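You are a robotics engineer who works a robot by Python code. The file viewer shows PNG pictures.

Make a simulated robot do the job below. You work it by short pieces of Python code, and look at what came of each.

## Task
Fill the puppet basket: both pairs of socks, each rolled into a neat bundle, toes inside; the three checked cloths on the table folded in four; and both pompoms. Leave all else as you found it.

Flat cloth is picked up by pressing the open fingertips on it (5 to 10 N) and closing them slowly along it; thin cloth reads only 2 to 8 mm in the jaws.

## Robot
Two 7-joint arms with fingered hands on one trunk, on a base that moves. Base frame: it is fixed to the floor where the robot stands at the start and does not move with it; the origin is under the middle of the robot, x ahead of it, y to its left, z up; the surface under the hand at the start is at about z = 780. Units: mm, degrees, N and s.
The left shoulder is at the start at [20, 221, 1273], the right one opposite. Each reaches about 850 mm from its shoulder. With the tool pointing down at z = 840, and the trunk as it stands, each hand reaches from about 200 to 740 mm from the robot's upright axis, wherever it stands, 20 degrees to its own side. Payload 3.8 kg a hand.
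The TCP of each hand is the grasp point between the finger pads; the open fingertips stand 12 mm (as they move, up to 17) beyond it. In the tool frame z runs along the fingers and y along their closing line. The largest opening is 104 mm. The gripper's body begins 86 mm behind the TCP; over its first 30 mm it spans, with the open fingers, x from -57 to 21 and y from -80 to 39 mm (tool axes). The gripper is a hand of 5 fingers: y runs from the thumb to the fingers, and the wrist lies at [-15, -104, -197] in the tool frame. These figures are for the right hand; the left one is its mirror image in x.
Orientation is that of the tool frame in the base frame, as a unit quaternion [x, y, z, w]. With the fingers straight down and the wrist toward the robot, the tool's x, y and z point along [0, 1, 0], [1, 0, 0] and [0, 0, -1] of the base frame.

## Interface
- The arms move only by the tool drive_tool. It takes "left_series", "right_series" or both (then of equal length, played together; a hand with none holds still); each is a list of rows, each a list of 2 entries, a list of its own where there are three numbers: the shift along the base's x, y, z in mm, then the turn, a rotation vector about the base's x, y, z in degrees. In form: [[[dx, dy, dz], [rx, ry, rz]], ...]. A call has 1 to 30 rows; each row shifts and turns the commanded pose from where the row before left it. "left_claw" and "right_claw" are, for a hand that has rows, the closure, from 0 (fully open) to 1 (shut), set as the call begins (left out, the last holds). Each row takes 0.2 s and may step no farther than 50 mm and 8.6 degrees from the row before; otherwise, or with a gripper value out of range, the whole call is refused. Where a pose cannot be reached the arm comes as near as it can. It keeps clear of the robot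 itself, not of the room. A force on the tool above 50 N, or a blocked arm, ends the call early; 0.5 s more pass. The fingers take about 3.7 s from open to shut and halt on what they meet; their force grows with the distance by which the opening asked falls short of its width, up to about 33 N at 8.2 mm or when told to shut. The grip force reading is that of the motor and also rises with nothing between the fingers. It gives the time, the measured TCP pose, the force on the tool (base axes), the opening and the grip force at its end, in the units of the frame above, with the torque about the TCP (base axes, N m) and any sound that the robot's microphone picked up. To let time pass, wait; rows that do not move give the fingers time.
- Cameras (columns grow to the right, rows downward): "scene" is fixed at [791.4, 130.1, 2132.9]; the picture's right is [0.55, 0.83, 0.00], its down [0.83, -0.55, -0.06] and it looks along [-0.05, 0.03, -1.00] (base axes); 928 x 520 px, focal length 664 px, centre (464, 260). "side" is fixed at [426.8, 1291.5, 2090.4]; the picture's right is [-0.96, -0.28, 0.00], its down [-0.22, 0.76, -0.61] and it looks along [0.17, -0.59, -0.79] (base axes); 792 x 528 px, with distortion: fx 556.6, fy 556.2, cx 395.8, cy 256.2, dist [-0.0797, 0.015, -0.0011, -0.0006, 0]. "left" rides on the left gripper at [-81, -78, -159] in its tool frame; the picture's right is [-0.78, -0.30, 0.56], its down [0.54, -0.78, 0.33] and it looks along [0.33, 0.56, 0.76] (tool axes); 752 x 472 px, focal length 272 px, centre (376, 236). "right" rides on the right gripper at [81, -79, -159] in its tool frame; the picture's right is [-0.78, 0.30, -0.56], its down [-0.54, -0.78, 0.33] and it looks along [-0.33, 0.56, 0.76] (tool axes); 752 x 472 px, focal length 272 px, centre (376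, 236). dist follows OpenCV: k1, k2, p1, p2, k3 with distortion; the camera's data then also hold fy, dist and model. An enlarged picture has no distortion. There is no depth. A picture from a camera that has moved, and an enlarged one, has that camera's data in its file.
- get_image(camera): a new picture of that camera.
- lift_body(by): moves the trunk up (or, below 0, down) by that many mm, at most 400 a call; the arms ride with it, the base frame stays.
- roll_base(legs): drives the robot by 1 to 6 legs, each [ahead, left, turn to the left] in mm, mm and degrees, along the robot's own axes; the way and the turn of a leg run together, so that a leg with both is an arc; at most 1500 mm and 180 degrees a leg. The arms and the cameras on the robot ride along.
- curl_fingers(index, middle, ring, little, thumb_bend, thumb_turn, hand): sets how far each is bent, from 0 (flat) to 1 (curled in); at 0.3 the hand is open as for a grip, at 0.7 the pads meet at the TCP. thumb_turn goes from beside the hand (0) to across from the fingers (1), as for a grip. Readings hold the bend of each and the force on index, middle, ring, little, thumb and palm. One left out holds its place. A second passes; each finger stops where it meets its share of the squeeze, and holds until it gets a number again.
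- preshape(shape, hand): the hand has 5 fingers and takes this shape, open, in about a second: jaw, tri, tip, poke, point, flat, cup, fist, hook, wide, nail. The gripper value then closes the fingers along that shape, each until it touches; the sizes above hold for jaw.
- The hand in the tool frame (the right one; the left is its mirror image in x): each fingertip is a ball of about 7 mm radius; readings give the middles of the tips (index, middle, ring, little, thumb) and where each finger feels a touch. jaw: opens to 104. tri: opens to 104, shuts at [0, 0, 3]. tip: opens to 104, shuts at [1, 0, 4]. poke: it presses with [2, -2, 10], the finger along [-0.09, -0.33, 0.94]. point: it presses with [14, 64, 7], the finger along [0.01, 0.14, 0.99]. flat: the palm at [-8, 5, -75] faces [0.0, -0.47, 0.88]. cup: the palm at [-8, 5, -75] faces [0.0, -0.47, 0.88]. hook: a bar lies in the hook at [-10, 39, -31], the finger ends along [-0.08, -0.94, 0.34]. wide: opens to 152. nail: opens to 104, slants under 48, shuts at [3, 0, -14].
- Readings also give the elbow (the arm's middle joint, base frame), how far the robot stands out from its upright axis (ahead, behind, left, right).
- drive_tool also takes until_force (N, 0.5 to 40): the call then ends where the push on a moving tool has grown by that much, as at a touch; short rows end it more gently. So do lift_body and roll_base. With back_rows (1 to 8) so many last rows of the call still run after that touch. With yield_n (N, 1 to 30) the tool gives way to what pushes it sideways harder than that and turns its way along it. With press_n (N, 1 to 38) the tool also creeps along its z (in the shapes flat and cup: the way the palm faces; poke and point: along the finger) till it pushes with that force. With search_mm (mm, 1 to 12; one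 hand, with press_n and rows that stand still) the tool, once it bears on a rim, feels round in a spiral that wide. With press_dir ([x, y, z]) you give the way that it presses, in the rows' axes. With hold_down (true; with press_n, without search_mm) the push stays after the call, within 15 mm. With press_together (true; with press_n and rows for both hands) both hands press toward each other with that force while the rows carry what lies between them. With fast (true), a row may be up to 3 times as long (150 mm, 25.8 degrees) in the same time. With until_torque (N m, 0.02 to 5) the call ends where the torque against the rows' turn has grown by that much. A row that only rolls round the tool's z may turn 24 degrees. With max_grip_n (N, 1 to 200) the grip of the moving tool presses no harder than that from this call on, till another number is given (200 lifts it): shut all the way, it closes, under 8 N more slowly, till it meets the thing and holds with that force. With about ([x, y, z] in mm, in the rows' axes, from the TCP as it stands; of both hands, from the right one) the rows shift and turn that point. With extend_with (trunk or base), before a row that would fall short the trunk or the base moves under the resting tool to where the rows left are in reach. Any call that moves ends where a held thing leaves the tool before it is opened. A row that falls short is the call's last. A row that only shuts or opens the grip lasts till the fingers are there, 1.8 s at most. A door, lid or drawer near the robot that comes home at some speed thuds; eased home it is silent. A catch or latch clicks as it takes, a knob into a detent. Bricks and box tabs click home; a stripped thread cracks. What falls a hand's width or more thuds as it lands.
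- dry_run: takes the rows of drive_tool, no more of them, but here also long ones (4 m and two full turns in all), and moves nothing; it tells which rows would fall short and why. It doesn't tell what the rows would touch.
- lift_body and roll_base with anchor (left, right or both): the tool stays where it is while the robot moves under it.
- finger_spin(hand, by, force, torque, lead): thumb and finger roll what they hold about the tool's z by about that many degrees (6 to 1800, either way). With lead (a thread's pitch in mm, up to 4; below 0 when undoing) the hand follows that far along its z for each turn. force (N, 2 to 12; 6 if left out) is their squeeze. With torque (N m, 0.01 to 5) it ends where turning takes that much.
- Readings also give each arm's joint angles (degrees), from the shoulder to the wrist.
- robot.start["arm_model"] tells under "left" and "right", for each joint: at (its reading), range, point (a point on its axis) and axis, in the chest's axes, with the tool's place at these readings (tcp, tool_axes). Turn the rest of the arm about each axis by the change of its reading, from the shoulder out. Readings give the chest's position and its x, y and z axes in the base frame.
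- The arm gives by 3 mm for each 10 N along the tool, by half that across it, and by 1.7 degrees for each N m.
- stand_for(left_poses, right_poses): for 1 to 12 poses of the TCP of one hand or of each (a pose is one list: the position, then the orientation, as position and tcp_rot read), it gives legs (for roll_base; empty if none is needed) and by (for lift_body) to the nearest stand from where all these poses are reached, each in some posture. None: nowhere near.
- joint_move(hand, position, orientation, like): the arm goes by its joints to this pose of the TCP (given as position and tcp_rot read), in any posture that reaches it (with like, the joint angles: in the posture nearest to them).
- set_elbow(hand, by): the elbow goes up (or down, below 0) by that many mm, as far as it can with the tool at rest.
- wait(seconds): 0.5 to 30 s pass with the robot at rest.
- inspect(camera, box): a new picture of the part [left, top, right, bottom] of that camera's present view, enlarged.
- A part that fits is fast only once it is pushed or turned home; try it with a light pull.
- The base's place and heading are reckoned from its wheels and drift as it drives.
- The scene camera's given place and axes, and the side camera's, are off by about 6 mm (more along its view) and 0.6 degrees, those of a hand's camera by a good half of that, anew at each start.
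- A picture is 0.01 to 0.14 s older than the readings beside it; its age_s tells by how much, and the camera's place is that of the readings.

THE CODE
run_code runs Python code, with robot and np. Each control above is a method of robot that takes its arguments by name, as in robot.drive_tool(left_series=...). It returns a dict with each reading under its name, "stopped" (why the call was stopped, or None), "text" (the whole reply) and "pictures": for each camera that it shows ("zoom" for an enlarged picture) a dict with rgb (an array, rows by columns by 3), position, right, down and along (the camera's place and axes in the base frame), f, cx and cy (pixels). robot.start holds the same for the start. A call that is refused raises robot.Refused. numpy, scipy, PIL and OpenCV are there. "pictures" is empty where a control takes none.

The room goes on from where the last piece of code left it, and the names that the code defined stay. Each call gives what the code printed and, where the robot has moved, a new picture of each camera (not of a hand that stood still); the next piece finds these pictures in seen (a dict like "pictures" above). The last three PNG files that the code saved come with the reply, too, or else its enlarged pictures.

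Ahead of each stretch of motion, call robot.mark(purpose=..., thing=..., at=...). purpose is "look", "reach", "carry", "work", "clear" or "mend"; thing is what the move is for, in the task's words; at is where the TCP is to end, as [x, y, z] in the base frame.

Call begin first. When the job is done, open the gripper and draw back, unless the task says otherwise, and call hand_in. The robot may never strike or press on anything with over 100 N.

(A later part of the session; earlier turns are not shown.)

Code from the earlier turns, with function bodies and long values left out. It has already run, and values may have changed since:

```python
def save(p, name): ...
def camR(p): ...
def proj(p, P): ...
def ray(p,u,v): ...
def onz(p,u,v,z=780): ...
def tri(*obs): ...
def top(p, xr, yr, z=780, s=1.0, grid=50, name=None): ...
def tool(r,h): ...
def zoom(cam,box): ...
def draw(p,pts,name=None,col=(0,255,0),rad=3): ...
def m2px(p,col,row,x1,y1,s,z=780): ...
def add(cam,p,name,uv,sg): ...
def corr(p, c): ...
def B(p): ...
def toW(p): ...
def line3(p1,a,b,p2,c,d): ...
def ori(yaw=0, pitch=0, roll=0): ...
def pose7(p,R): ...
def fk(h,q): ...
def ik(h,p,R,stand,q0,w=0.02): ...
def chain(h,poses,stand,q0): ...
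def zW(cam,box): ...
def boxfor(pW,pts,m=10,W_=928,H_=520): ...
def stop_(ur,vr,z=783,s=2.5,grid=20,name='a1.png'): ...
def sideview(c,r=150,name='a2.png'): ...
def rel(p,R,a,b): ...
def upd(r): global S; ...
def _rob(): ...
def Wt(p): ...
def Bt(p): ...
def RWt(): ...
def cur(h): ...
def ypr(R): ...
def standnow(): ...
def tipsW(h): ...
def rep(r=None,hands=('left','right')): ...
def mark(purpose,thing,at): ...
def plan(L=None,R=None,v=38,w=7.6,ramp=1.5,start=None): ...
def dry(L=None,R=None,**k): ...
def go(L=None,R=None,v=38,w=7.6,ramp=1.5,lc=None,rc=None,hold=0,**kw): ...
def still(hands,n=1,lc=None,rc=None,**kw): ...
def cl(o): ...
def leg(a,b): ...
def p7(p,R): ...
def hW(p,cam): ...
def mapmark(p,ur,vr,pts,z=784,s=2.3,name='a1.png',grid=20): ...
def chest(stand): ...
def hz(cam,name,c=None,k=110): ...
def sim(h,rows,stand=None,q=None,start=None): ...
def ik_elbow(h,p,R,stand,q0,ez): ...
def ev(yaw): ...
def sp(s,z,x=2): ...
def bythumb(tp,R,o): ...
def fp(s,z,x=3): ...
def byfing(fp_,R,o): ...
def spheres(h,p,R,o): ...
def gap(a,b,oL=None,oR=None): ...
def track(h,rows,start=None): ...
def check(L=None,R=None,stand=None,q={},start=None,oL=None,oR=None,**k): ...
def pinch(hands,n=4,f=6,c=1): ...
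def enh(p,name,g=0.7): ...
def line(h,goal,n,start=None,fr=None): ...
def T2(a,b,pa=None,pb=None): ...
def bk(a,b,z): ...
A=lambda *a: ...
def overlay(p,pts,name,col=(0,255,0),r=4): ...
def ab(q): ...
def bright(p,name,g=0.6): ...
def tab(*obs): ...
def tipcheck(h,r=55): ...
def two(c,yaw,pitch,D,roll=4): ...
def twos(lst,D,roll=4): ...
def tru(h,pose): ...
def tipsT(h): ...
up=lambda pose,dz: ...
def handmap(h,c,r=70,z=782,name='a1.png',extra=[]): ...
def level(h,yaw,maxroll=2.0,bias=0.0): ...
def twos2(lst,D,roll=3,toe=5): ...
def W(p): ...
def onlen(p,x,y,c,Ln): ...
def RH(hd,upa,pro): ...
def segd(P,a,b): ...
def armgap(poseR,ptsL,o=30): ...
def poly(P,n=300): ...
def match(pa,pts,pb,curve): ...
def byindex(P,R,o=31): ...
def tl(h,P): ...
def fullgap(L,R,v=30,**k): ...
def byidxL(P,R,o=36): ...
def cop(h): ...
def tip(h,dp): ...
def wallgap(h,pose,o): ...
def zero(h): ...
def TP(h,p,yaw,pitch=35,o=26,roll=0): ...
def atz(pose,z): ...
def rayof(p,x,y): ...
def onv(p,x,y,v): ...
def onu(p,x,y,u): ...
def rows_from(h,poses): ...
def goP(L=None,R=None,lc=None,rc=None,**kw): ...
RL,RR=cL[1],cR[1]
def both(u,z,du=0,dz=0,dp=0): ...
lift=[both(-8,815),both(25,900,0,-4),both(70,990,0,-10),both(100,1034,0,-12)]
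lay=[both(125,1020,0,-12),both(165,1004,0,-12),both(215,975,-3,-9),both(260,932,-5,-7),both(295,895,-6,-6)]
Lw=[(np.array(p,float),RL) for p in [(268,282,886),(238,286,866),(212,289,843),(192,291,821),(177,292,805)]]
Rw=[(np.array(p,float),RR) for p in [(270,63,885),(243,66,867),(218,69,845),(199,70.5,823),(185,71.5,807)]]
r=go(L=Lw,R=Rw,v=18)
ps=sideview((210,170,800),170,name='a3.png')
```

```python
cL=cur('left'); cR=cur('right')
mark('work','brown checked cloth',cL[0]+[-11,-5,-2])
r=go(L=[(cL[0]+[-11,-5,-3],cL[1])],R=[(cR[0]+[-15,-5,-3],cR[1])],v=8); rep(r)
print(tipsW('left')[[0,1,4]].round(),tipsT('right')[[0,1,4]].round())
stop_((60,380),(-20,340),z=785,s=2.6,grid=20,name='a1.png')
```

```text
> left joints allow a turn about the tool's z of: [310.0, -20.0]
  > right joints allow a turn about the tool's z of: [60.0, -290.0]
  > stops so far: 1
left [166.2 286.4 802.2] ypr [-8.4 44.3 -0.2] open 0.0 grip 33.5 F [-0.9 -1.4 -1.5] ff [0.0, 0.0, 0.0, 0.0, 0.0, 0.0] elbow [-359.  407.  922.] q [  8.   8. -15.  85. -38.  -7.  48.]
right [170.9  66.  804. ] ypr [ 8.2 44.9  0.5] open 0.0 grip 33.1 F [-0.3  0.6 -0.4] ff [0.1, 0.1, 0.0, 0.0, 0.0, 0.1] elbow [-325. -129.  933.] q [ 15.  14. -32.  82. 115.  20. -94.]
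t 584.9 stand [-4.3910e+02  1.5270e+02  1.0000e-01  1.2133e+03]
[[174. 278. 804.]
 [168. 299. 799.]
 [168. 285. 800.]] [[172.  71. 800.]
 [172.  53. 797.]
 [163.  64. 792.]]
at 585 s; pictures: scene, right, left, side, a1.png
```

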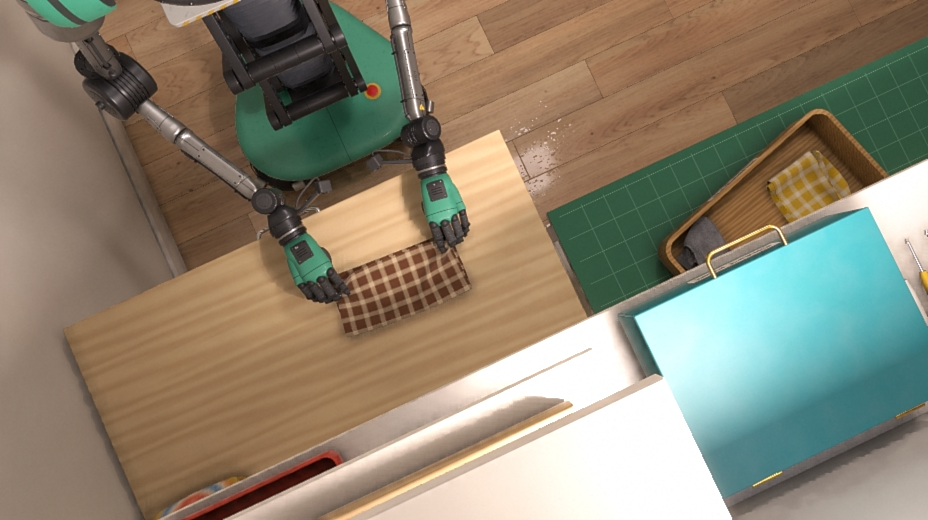

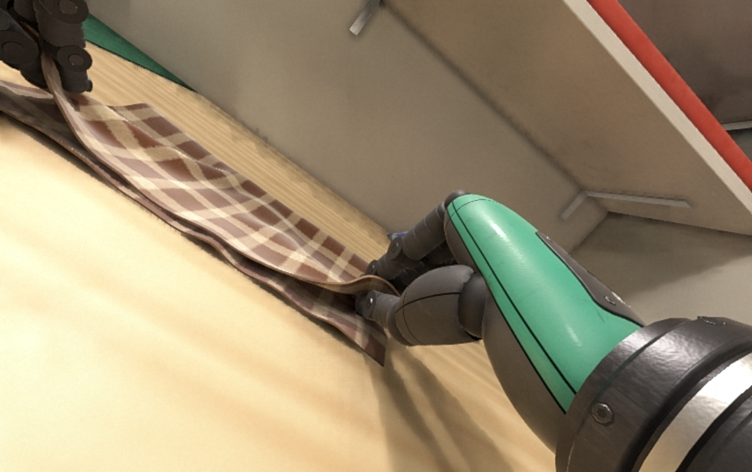

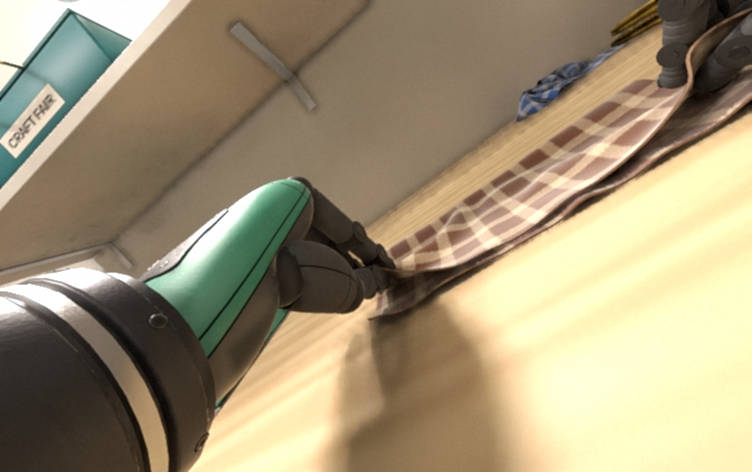

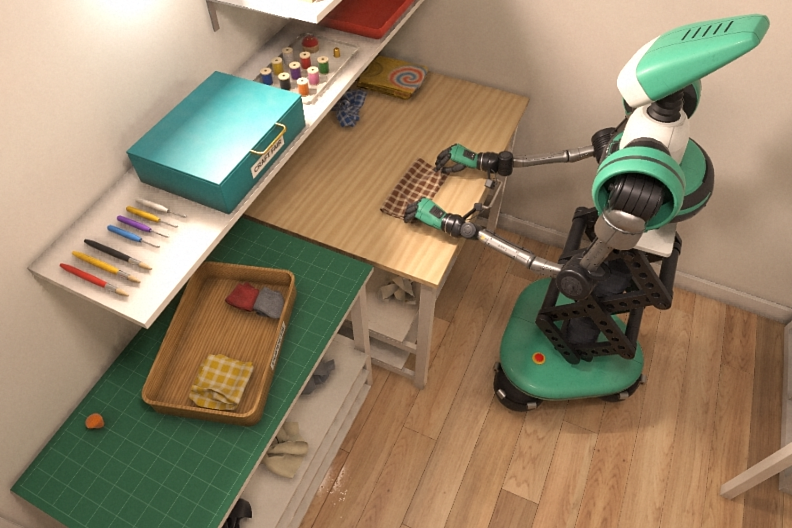

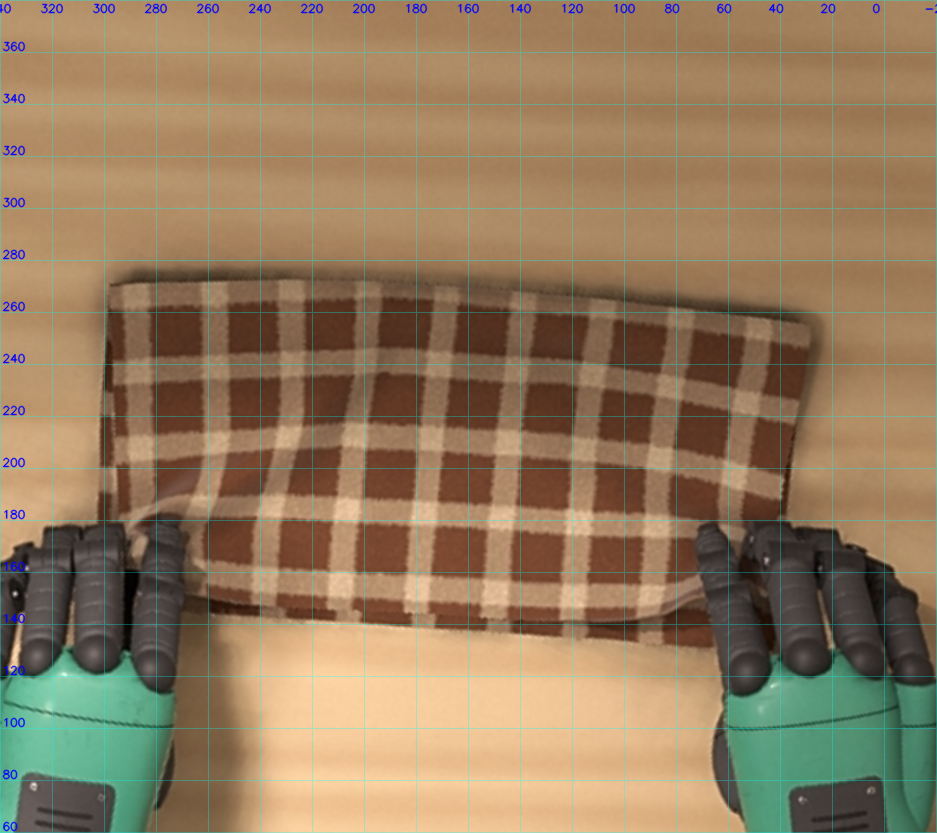

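```python
cL=cur('left'); cR=cur('right')
d=[(1,0,1.5),(2.5,0,3),(3.5,0,4.5),(4,0,6),(2,1,6.5),(-6,3,6.5),(-18,6,6.5),(-34,11,7),(-50,16,10),(-62,20,18),(-68,22,30)]
Lp=[(cL[0]+[a,b,c-1],cL[1]) for a,b,c in d]; Rp=[(cR[0]+[a,-b,c+1],cR[1]) for a,b,c in d]
mark('clear','brown checked cloth',Lp[-1][0])
r=goP(Lp,Rp,lc=cl(24),rc=cl(24)); rep(r)
ps=sideview((210,170,800),170,name='a3.png')
stop_((60,380),(-20,340),z=785,s=2.6,grid=20,name='a1.png')
```

```text
> left joints allow a turn about the tool's z of: [300.0, -20.0]
  > right joints allow a turn about the tool's z of: [50.0, -300.0]
  > stops so far: 1
left [ 98.2 307.5 831. ] ypr [-8.4 44.2 -0.3] open 25.5 grip 0.0 F [-0.8 -1.7 -1.8] ff [0.1, 0.1, 0.0, 0.1, 0.1, 0.0] elbow [-423.  450.  928.] q [ -5.  17. -15. 104. -33. -13.  48.]
right [101.7  44.2 834.5] ypr [ 8.3 45.   0.4] open 24.7 grip 0.0 F [-0.3  0.2 -0.3] ff [0.0, 0.1, 0.1, 0.0, 0.0, 0.0] elbow [-379. -185.  940.] q [   4.   26.  -33.  103.  125.   28. -101.]
t 587.6 stand [-4.3910e+02  1.5270e+02  1.0000e-01  1.2133e+03]
at 588 s; pictures: scene, right, left, side, a3.png, a1.png
```

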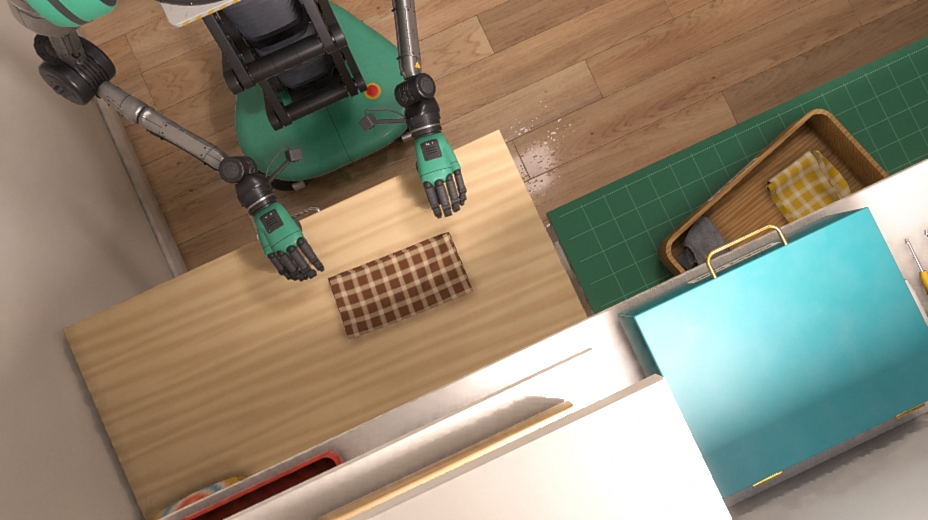

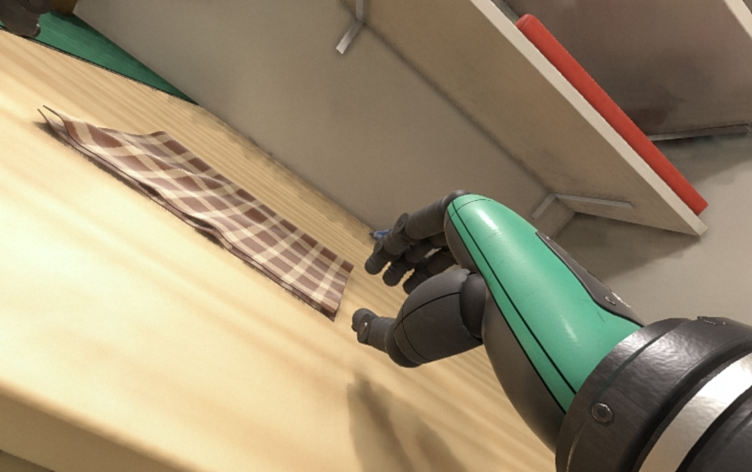

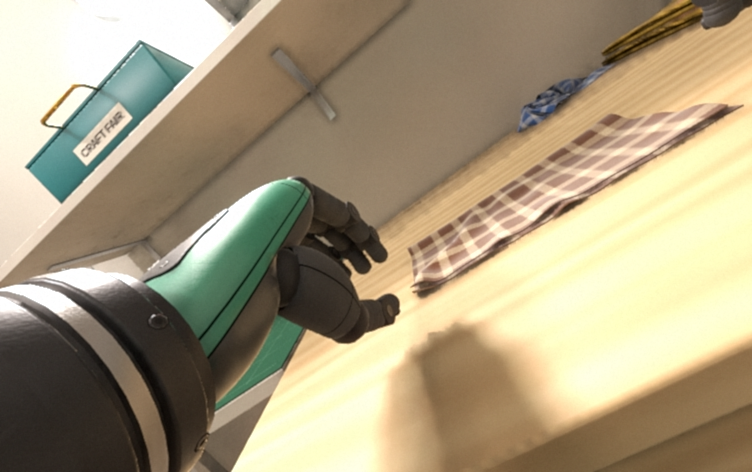

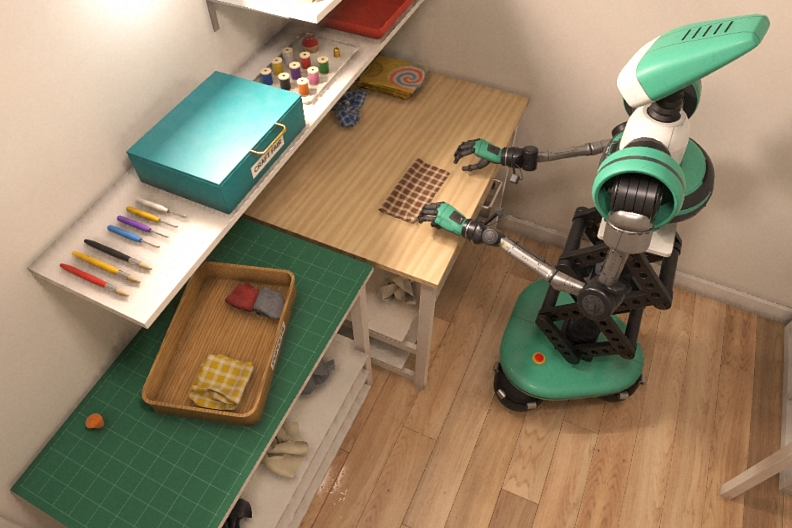

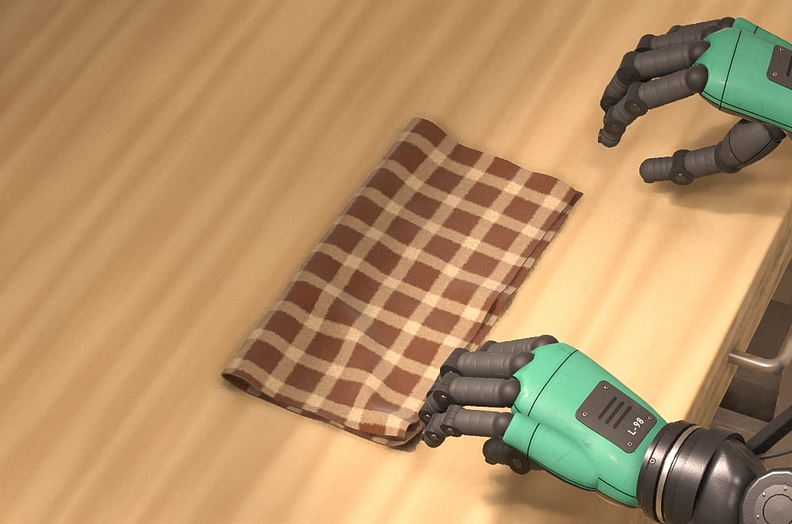

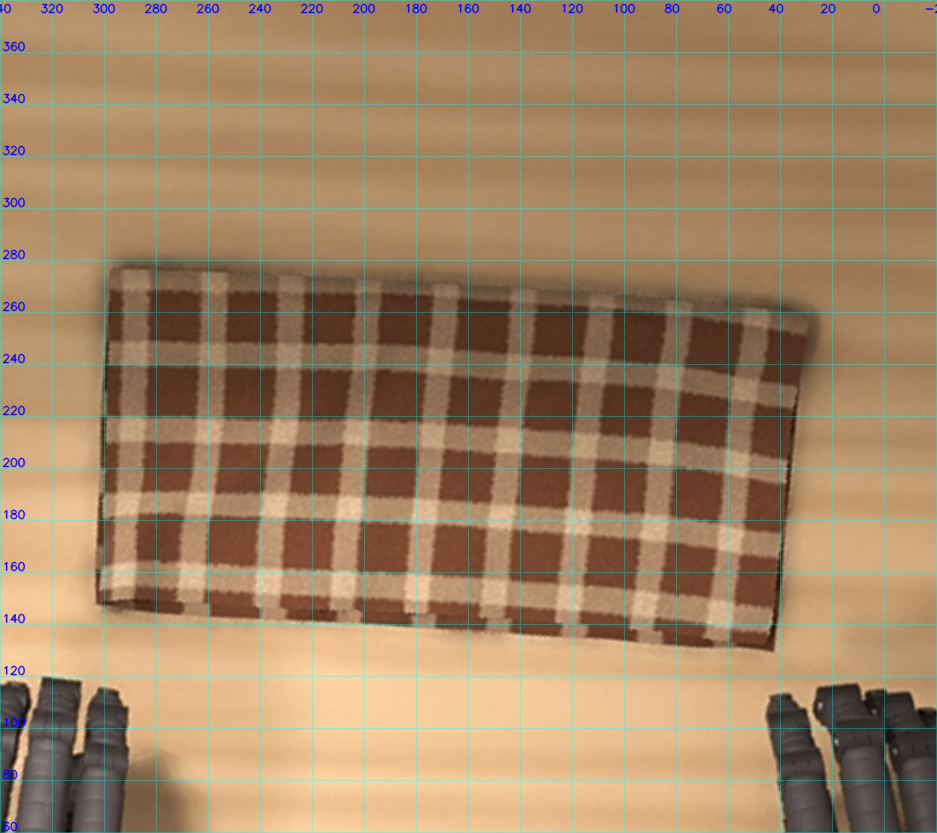

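```python
PL=(np.array([200,163.5,803.]),ori(-93.8,0,0))
Lw=[(np.array([140,262,856.]),ori(-45,22,0)),(PL[0]+[0,4,32],PL[1]),PL]
Rpark=(np.array([10,-95,930.]),ori(10,32,0))
Rw=[(np.array([50,-35,890.]),ori(9,37,0)),Rpark,Rpark]
print(check(L=Lw,R=Rw,oL=70,oR=24))
r=dry(L=Lw,R=Rw)
```

```text
left 15 rows err 18.6 7.4 elbow v min 325.0 z min 934.0 wrist v min 270.0 z min 907.0 cam z min 896.0   
   q min [  -3.   -6. -145.   11.  -29.  -19.   30.] max [104.  53. -18. 105.  48.  62.  87.] end [  80.   -6. -141.   11.   -2.   59.   82.]
right 15 rows err 0.0 0.0 elbow v min -355.0 z min 944.0 wrist v min -143.0 z min 906.0 cam z min 897.0   
   q min [ -27.   28.  -33.  105.  127.   28. -107.] max [  4.  79.  -2. 136. 162.  37. -92.] end [-27.  79.  -2. 136. 162.  36. -92.]
hand gap 115
True
dry 15 rows: left hand would fall short: row 13, 14, 15 (row 13: joint 3 at its end (1 is at the shoulder); short by 12.0 mm and 7.0 degrees; the last pose is in reach with the trunk moved by -200.0 mm; with extend_with the robot looks for a place from which the rows are in reach)
left fingertips at the last pose, as now bent (base frame): [[705.0, 20.0, 799.0], [721.0, 17.0, 799.0], [738.0, 12.0, 803.0], [751.0, 7.0, 816.0], [719.0, 57.0, 800.0]]
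right fingertips at the last pose, as now bent (base frame): [[507.0, -185.0, 937.0], [508.0, -202.0, 937.0], [506.0, -219.0, 941.0], [502.0, -234.0, 952.0], [47
at 588 s; pictures: scene, side
```

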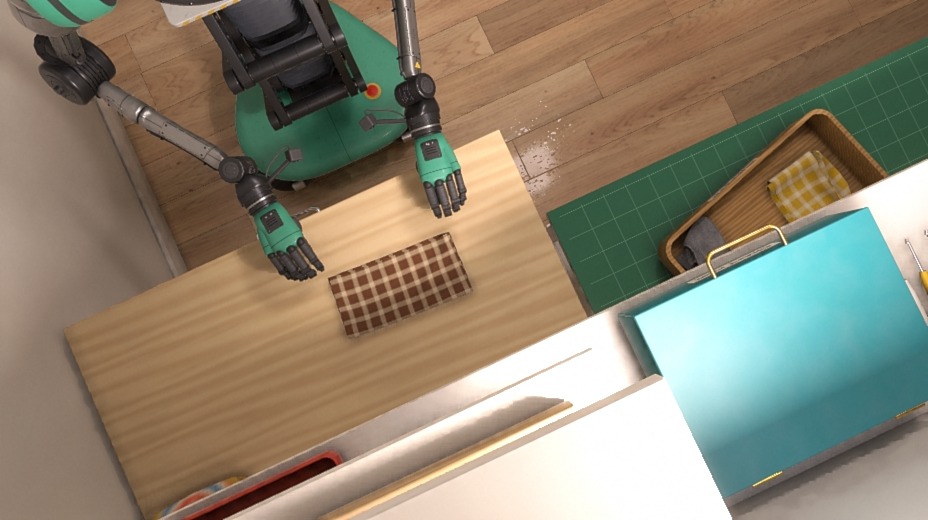

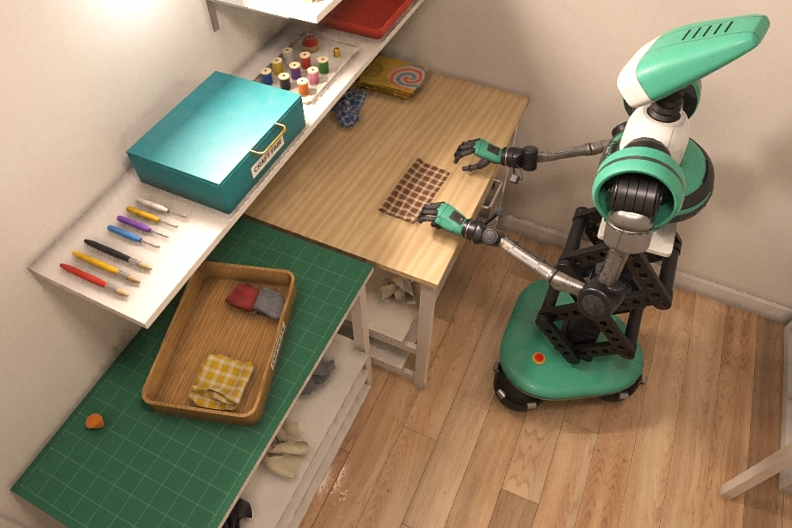

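```python
st=standnow()
st2=(-304,st[1],st[2],st[3]); du=st2[0]-st[0]
cL=cur('left'); cR=cur('right')
sL=(cL[0]+[du,0,0],cL[1]); sR=(cR[0]+[du,0,0],cR[1])
Lw=[(np.array([215,245,858.]),ori(-50,20,0)),(PL[0]+[0,4,32],PL[1]),PL]
Rpark=(np.array([180,-85,915.]),ori(12,25,0))
Rw=[(np.array([205,-40,885.]),ori(10,33,0)),Rpark,Rpark]
print(check(L=Lw,R=Rw,oL=70,oR=24,stand=st2,start={'left':sL,'right':sR}))
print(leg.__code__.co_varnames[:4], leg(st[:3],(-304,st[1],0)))
```

```text
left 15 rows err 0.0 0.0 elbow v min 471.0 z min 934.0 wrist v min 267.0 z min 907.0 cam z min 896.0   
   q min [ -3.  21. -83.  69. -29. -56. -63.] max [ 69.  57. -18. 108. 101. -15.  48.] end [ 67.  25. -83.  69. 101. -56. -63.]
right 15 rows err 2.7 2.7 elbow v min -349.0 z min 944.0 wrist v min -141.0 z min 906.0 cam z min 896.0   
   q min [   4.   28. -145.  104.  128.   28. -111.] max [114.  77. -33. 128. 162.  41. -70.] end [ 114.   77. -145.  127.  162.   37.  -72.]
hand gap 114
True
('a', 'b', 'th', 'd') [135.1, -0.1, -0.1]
at 588 s; pictures: none, as the robot has not moved
```

```python
mark('reach','brown checked cloth',PL[0])
r=robot.roll_base(legs=[leg(st[:3],(-304,st[1],0))]); upd(r); rep(r)
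r=dry(L=Lw,R=Rw)
if 'every row' in r['text'][:30]:
    r=go(L=Lw,R=Rw,lc=cl(70)); rep(r)
    stop_((60,380),(-20,340),z=785,s=2.6,grid=20,name='a1.png')
    tipcheck('left')
```

```text
> stops so far: 1
left [228.9 309.1 831.9] ypr [-8.3 44.3 -0.5] open 25.5 grip 0.1 F [-1.4 -1.4 -1.8] ff [0.0, 0.1, 0.1, 0.0, 0.0, 0.1] elbow [-292.  450.  928.] q [ -6.  17. -15. 104. -33. -13.  48.]
right [233.   45.1 835.5] ypr [ 8.3 45.   0.4] open 24.7 grip 0.1 F [-0.3  0.3 -0.2] ff [0.0, 0.0, 0.1, 0.0, 0.0, 0.1] elbow [-246. -184.  940.] q [   4.   26.  -33.  103.  125.   28. -101.]
t 589.4 stand [-3.0400e+02  1.4810e+02  3.0000e-01  1.2133e+03]
dry 15 rows: right hand would fall short: row 13 (row 13: joint 3, 5 at its end (1 is at the shoulder); short by 4.0 mm and 1.0 degrees; another posture of the arm reaches the last pose; with extend_with the robot looks for a place from which the rows are in reach)
left fingertips at the last pose, as now bent (base frame): [[706.0, 19.0, 798.0], [723.0, 15.0, 798.0], [739.0, 11.0, 802.0], [752.0, 6.0, 815.0], [720.0, 56.0, 799.0]]
right fingertips at the last pose, as now bent (base frame): [[678.0, -199.0, 919.0], [679.0, -216.0, 919.0], [679.0, -233.0, 922.0], [676.0, -248.0, 934.0], [643.0, -207.0, 903
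at 589 s; pictures: scene, right, left, side
```

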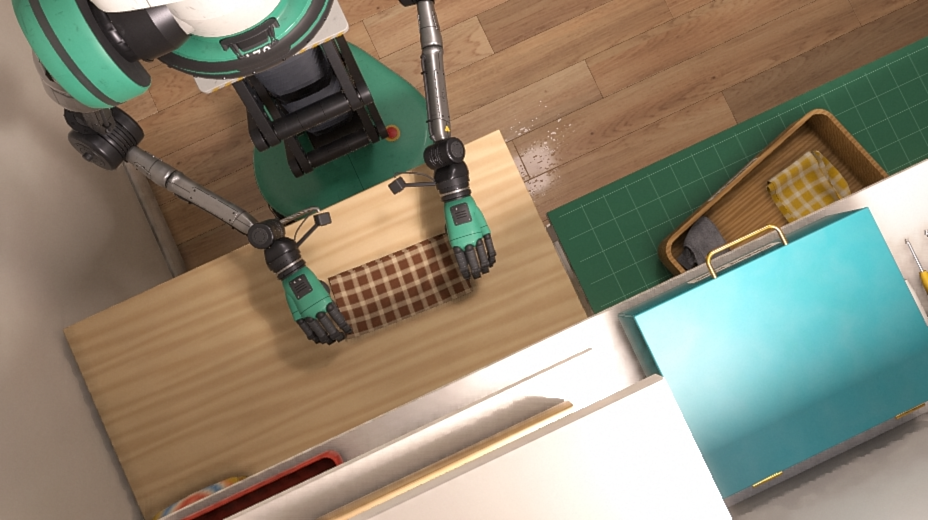

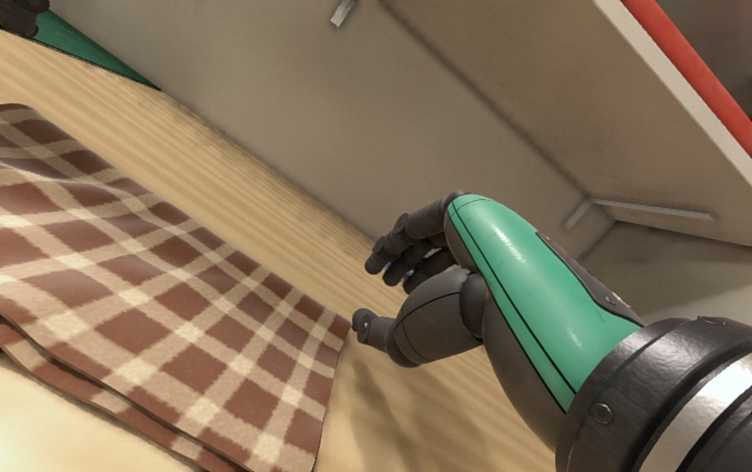

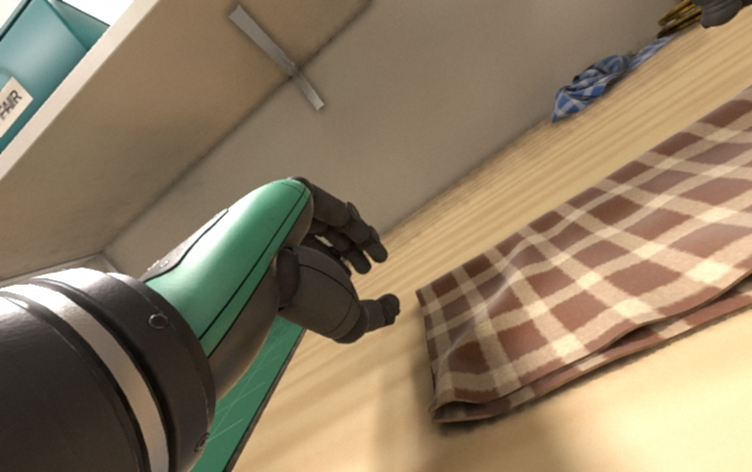

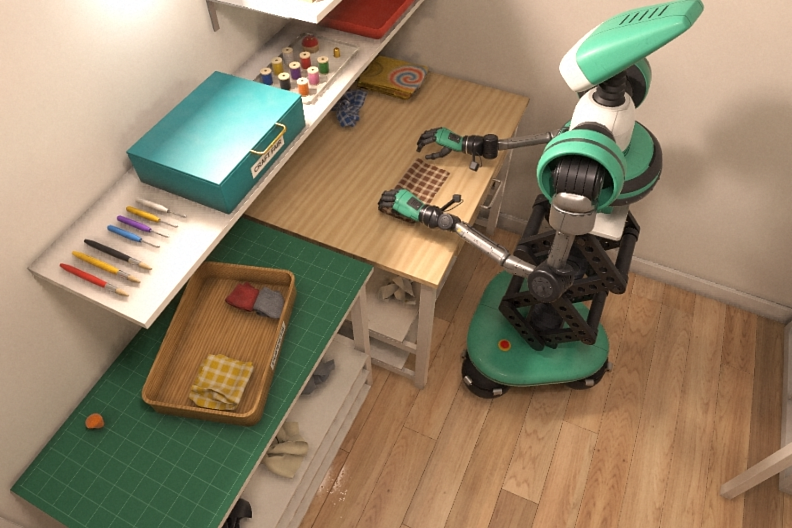

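```python
Rpark=(np.array([215,-20,905.]),ori(18,45,0))
Rw=[(np.array([220,-8,890.]),ori(15,45,0)),Rpark,Rpark]
print(check(L=Lw,R=Rw,oL=70,oR=24))
r=dry(L=Lw,R=Rw)
if 'every row' in r['text'][:30]:
    r=go(L=Lw,R=Rw,lc=cl(70)); rep(r)
    stop_((60,380),(-20,340),z=785,s=2.6,grid=20,name='a3.png')
    handmap('left',(200,165),110,z=785,name='a1.png')
```

```text
left 15 rows err 0.0 0.0 elbow v min 470.0 z min 935.0 wrist v min 267.0 z min 907.0 cam z min 896.0   
   q min [ -4.  22. -84.  69. -29. -56. -63.] max [ 70.  58. -17. 109. 102. -15.  48.] end [ 68.  25. -83.  69. 102. -55. -63.]
right 15 rows err 0.0 0.0 elbow v min -290.0 z min 942.0 wrist v min -100.0 z min 905.0 cam z min 896.0   
   q min [   2.   27.  -33.  105.  126.   21. -103.] max [   4.   51.  -28.  118.  144.   28. -101.] end [   2.   51.  -28.  118.  144.   21. -101.]
hand gap 112
True
dry 15 rows: every row is in reach
left fingertips at the last pose, as now bent (base frame): [[706.0, 19.0, 798.0], [723.0, 15.0, 798.0], [739.0, 11.0, 802.0], [752.0, 6.0, 815.0], [720.0, 56.0, 799.0]]
right fingertips at the last pose, as now bent (base frame): [[719.0, -139.0, 915.0], [722.0, -155.0, 915.0], [722.0, -173.0, 918.0], [717.0, -189.0, 928.0], [692.0, -149.0, 888.0]]
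  > left joints allow a turn about the tool's z of: [50.0, -20.0]
  > right joints allow a turn about the tool's z of: [120.0, -290.0]
  > stops so far: 1
left [202.  163.3 802.1] ypr [-93.7   0.1  -0.1] open 69.2 grip 0.1 F [-0.1  0.7  0.1] ff [0.1, 0.1, 0.0, 0.0, 0.1, 0.1] elbow [ -10.  467. 1116.] q [ 75.  25. -96.  68. 114. -50. -66.]
right [217.  -20.2 904.3] ypr [18.1 44.9  0.1] open 24.7 grip 0.0 F [-0.6  0.3 -0.5] ff [0.0, 0.0, 0.0, 0.0, 0.0, 0.0] elbow [-247. -289. 1016.] q [   3.   51.  -29.  117.  144.   21. -100.]
t 592.9 stand [-3.0350e+02  1.4820e+02  3.0000e-01  1.2136e+03]
at 593 s; pictures: scene, right, left, side, a3.png, a1.png
```

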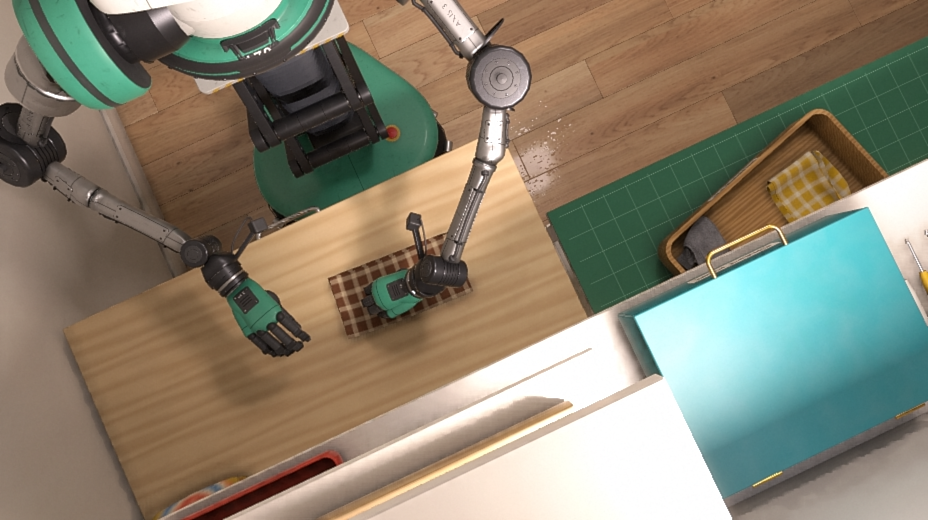

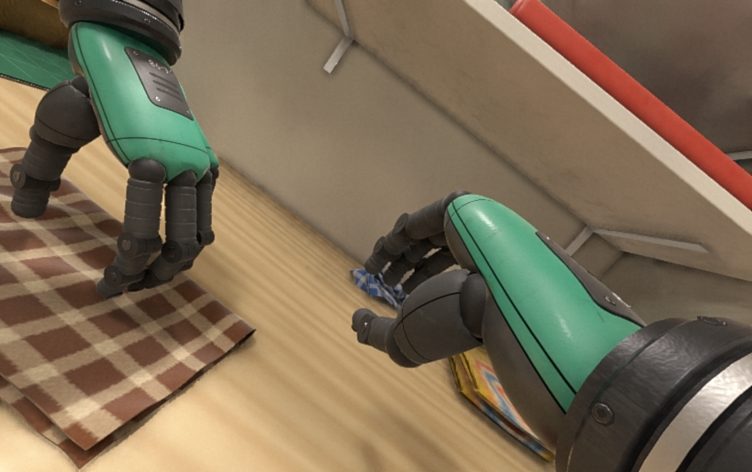

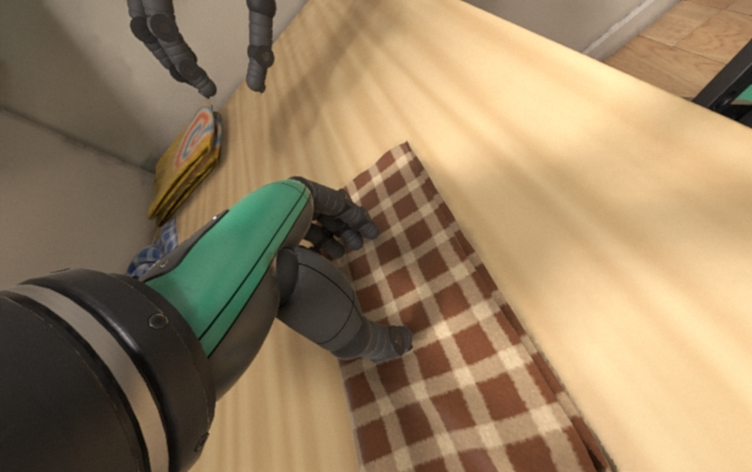

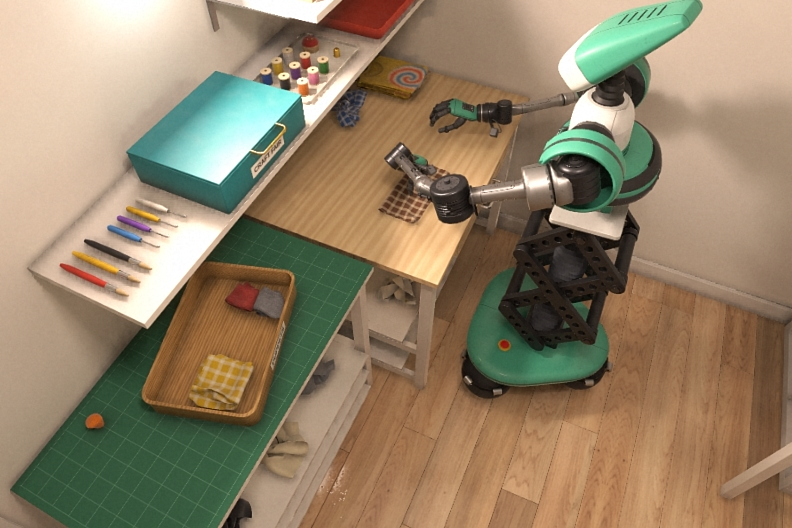

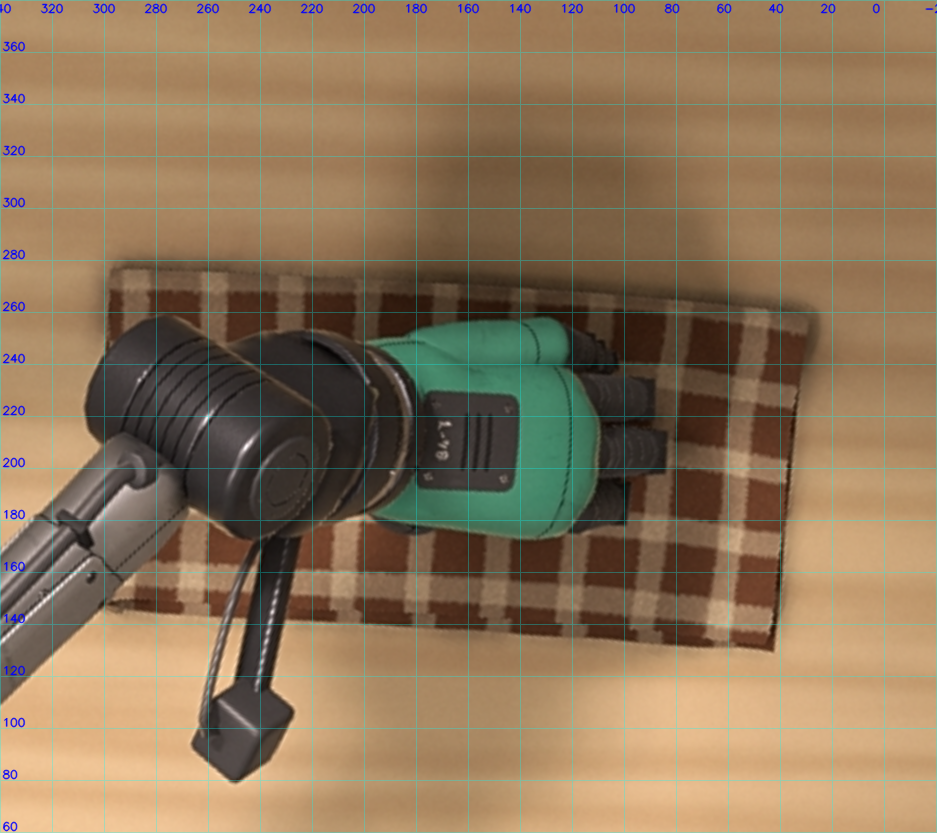

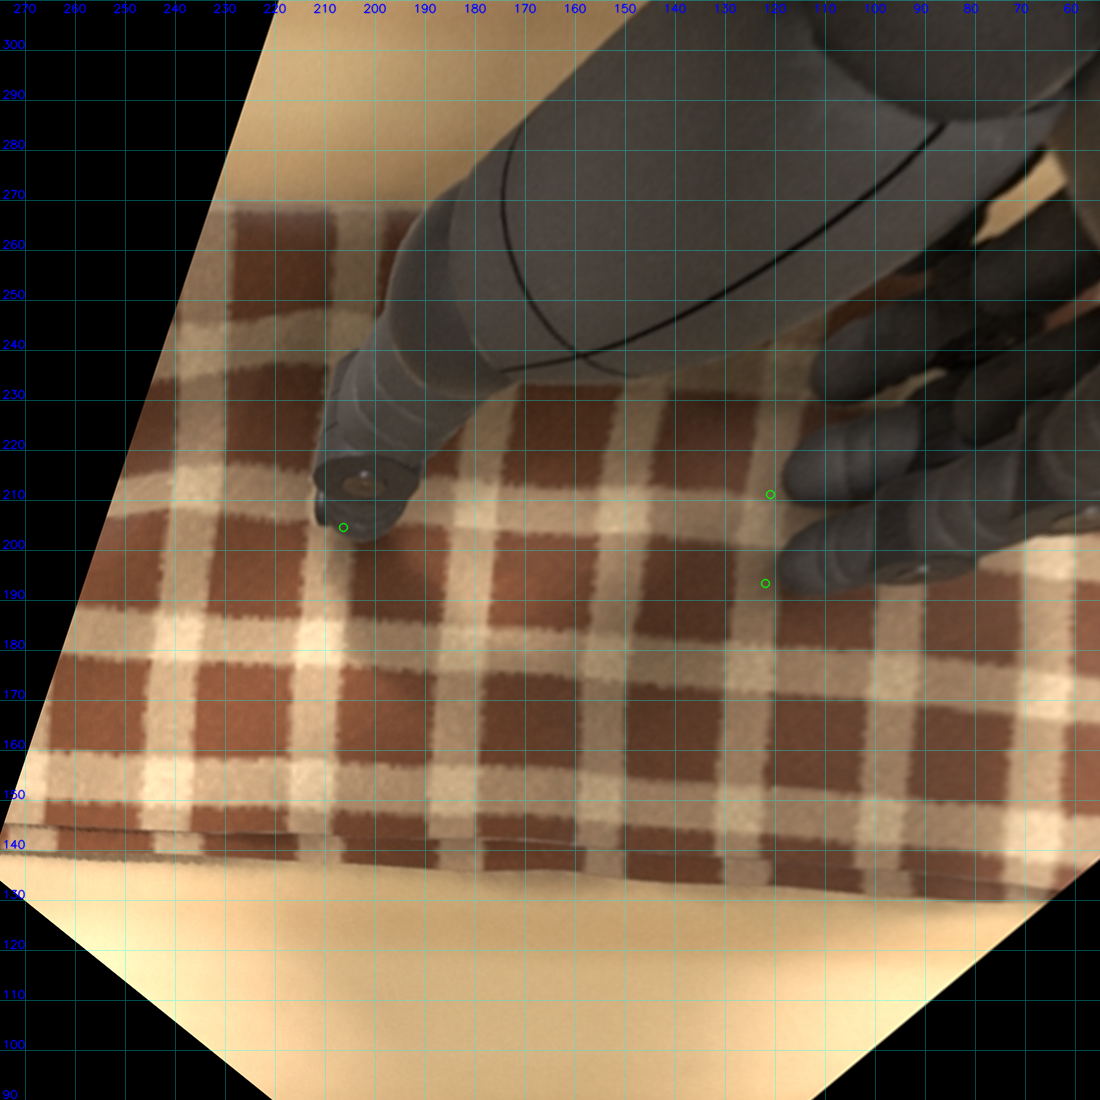

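```python
c=cur('left'); zero('left')
r=go(L=[(c[0]+[-2,6.5,-5],c[1])],v=8)
r=still(['left'],5,press_n=7,press_dir=[0,0,-1]); rep(r,['left']); cop('left')
```

```text
> left joints allow a turn about the tool's z of: [40.0, -20.0]
  > stops so far: 1
left [200.  169.1 789.7] ypr [-93.6   0.3   0.2] open 68.8 grip 0.1 F [-0.2  1.4  7.8] ff [0.1, 0.0, 0.1, 0.1, 0.1, 0.0] elbow [ -13.  470. 1108.] q [ 73.  25. -96.  67. 114. -49. -68.]
t 595.0 stand [-3.0350e+02  1.4820e+02  3.0000e-01  1.2138e+03]
left F [-0.1  0.7  7.7] T [-0.07 -0.05  0.  ] cop u,v 7 -10 tips z [786.4 787.  789.9 803.1 786.3]
at 595 s; pictures: scene, left, side
```

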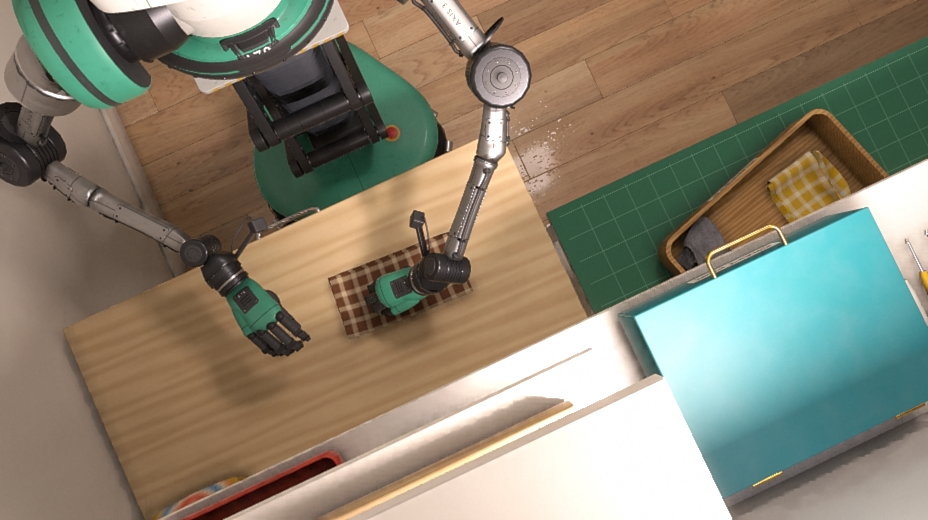

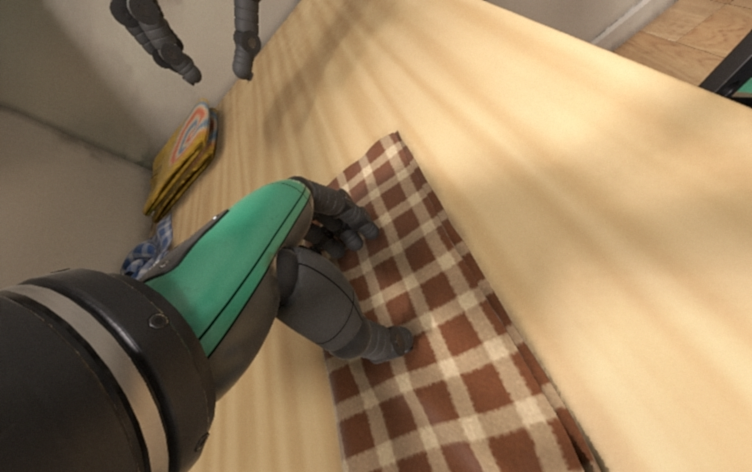

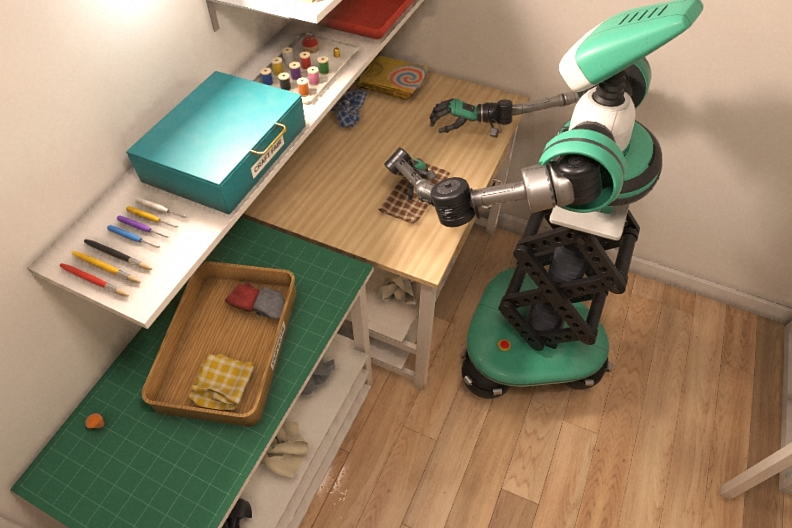

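```python
mark('work','brown checked cloth',cur('left')[0])
r=still(['left'],14,lc=1.0,press_n=7,press_dir=[0,0,-1]); rep(r,['left'])
stop_((60,380),(-20,340),z=785,s=2.6,grid=20,name='a3.png')
pl=hz('left','a1.png',c=(400,290),k=150); pr=hz('right','a2.png',c=(130,250),k=130)
```

```text
> left joints allow a turn about the tool's z of: [40.0, -20.0]
  > stops so far: 1
left [200.5 168.4 791.3] ypr [-93.7   0.2   0.1] open 0.0 grip 32.6 F [-0.1  0.1  6.2] ff [0.0, 0.0, 0.1, 0.0, 0.0, 0.1] elbow [ -13.  469. 1109.] q [ 74.  25. -96.  67. 114. -49. -68.]
t 601.5 stand [-3.0350e+02  1.4820e+02  3.0000e-01  1.2137e+03]
Traceback (most recent call last):
  File "code290", line 4, in <module>
    pl=hz('left','a1.png',c=(400,290),k=150); pr=hz('right','a2.png',c=(130,250),k=130)
                                                 ~~^^^^^^^^^^^^^^^^^^^^^^^^^^^^^^^^^^^^
  File "code15", line 8, in hz
    p=hW(zoom(cam,[c[0]-k*1.6,c[1]-k,c[0]+k*1.6,c[1]+k]),cam); save(p,name); return p
         ~~~~^^^^^^^^^^^^^^^^^^^^^^^^^^^^^^^^^^^^^^^^^^^
  File "code5", line 7, in zoom
    return robot.inspect(camera=cam,box=[int(b) for b in box])['pictures']['zoom']
           ~~~~~~~~~~~~~^^^^^^^^^^^^^^^^^^^^^^^^^^^^^^^^^^^^^^
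Refused: -78 is not a number from 0 to 752
at 602 s; pictures: scene, left, side, a3.png, a1.png
```

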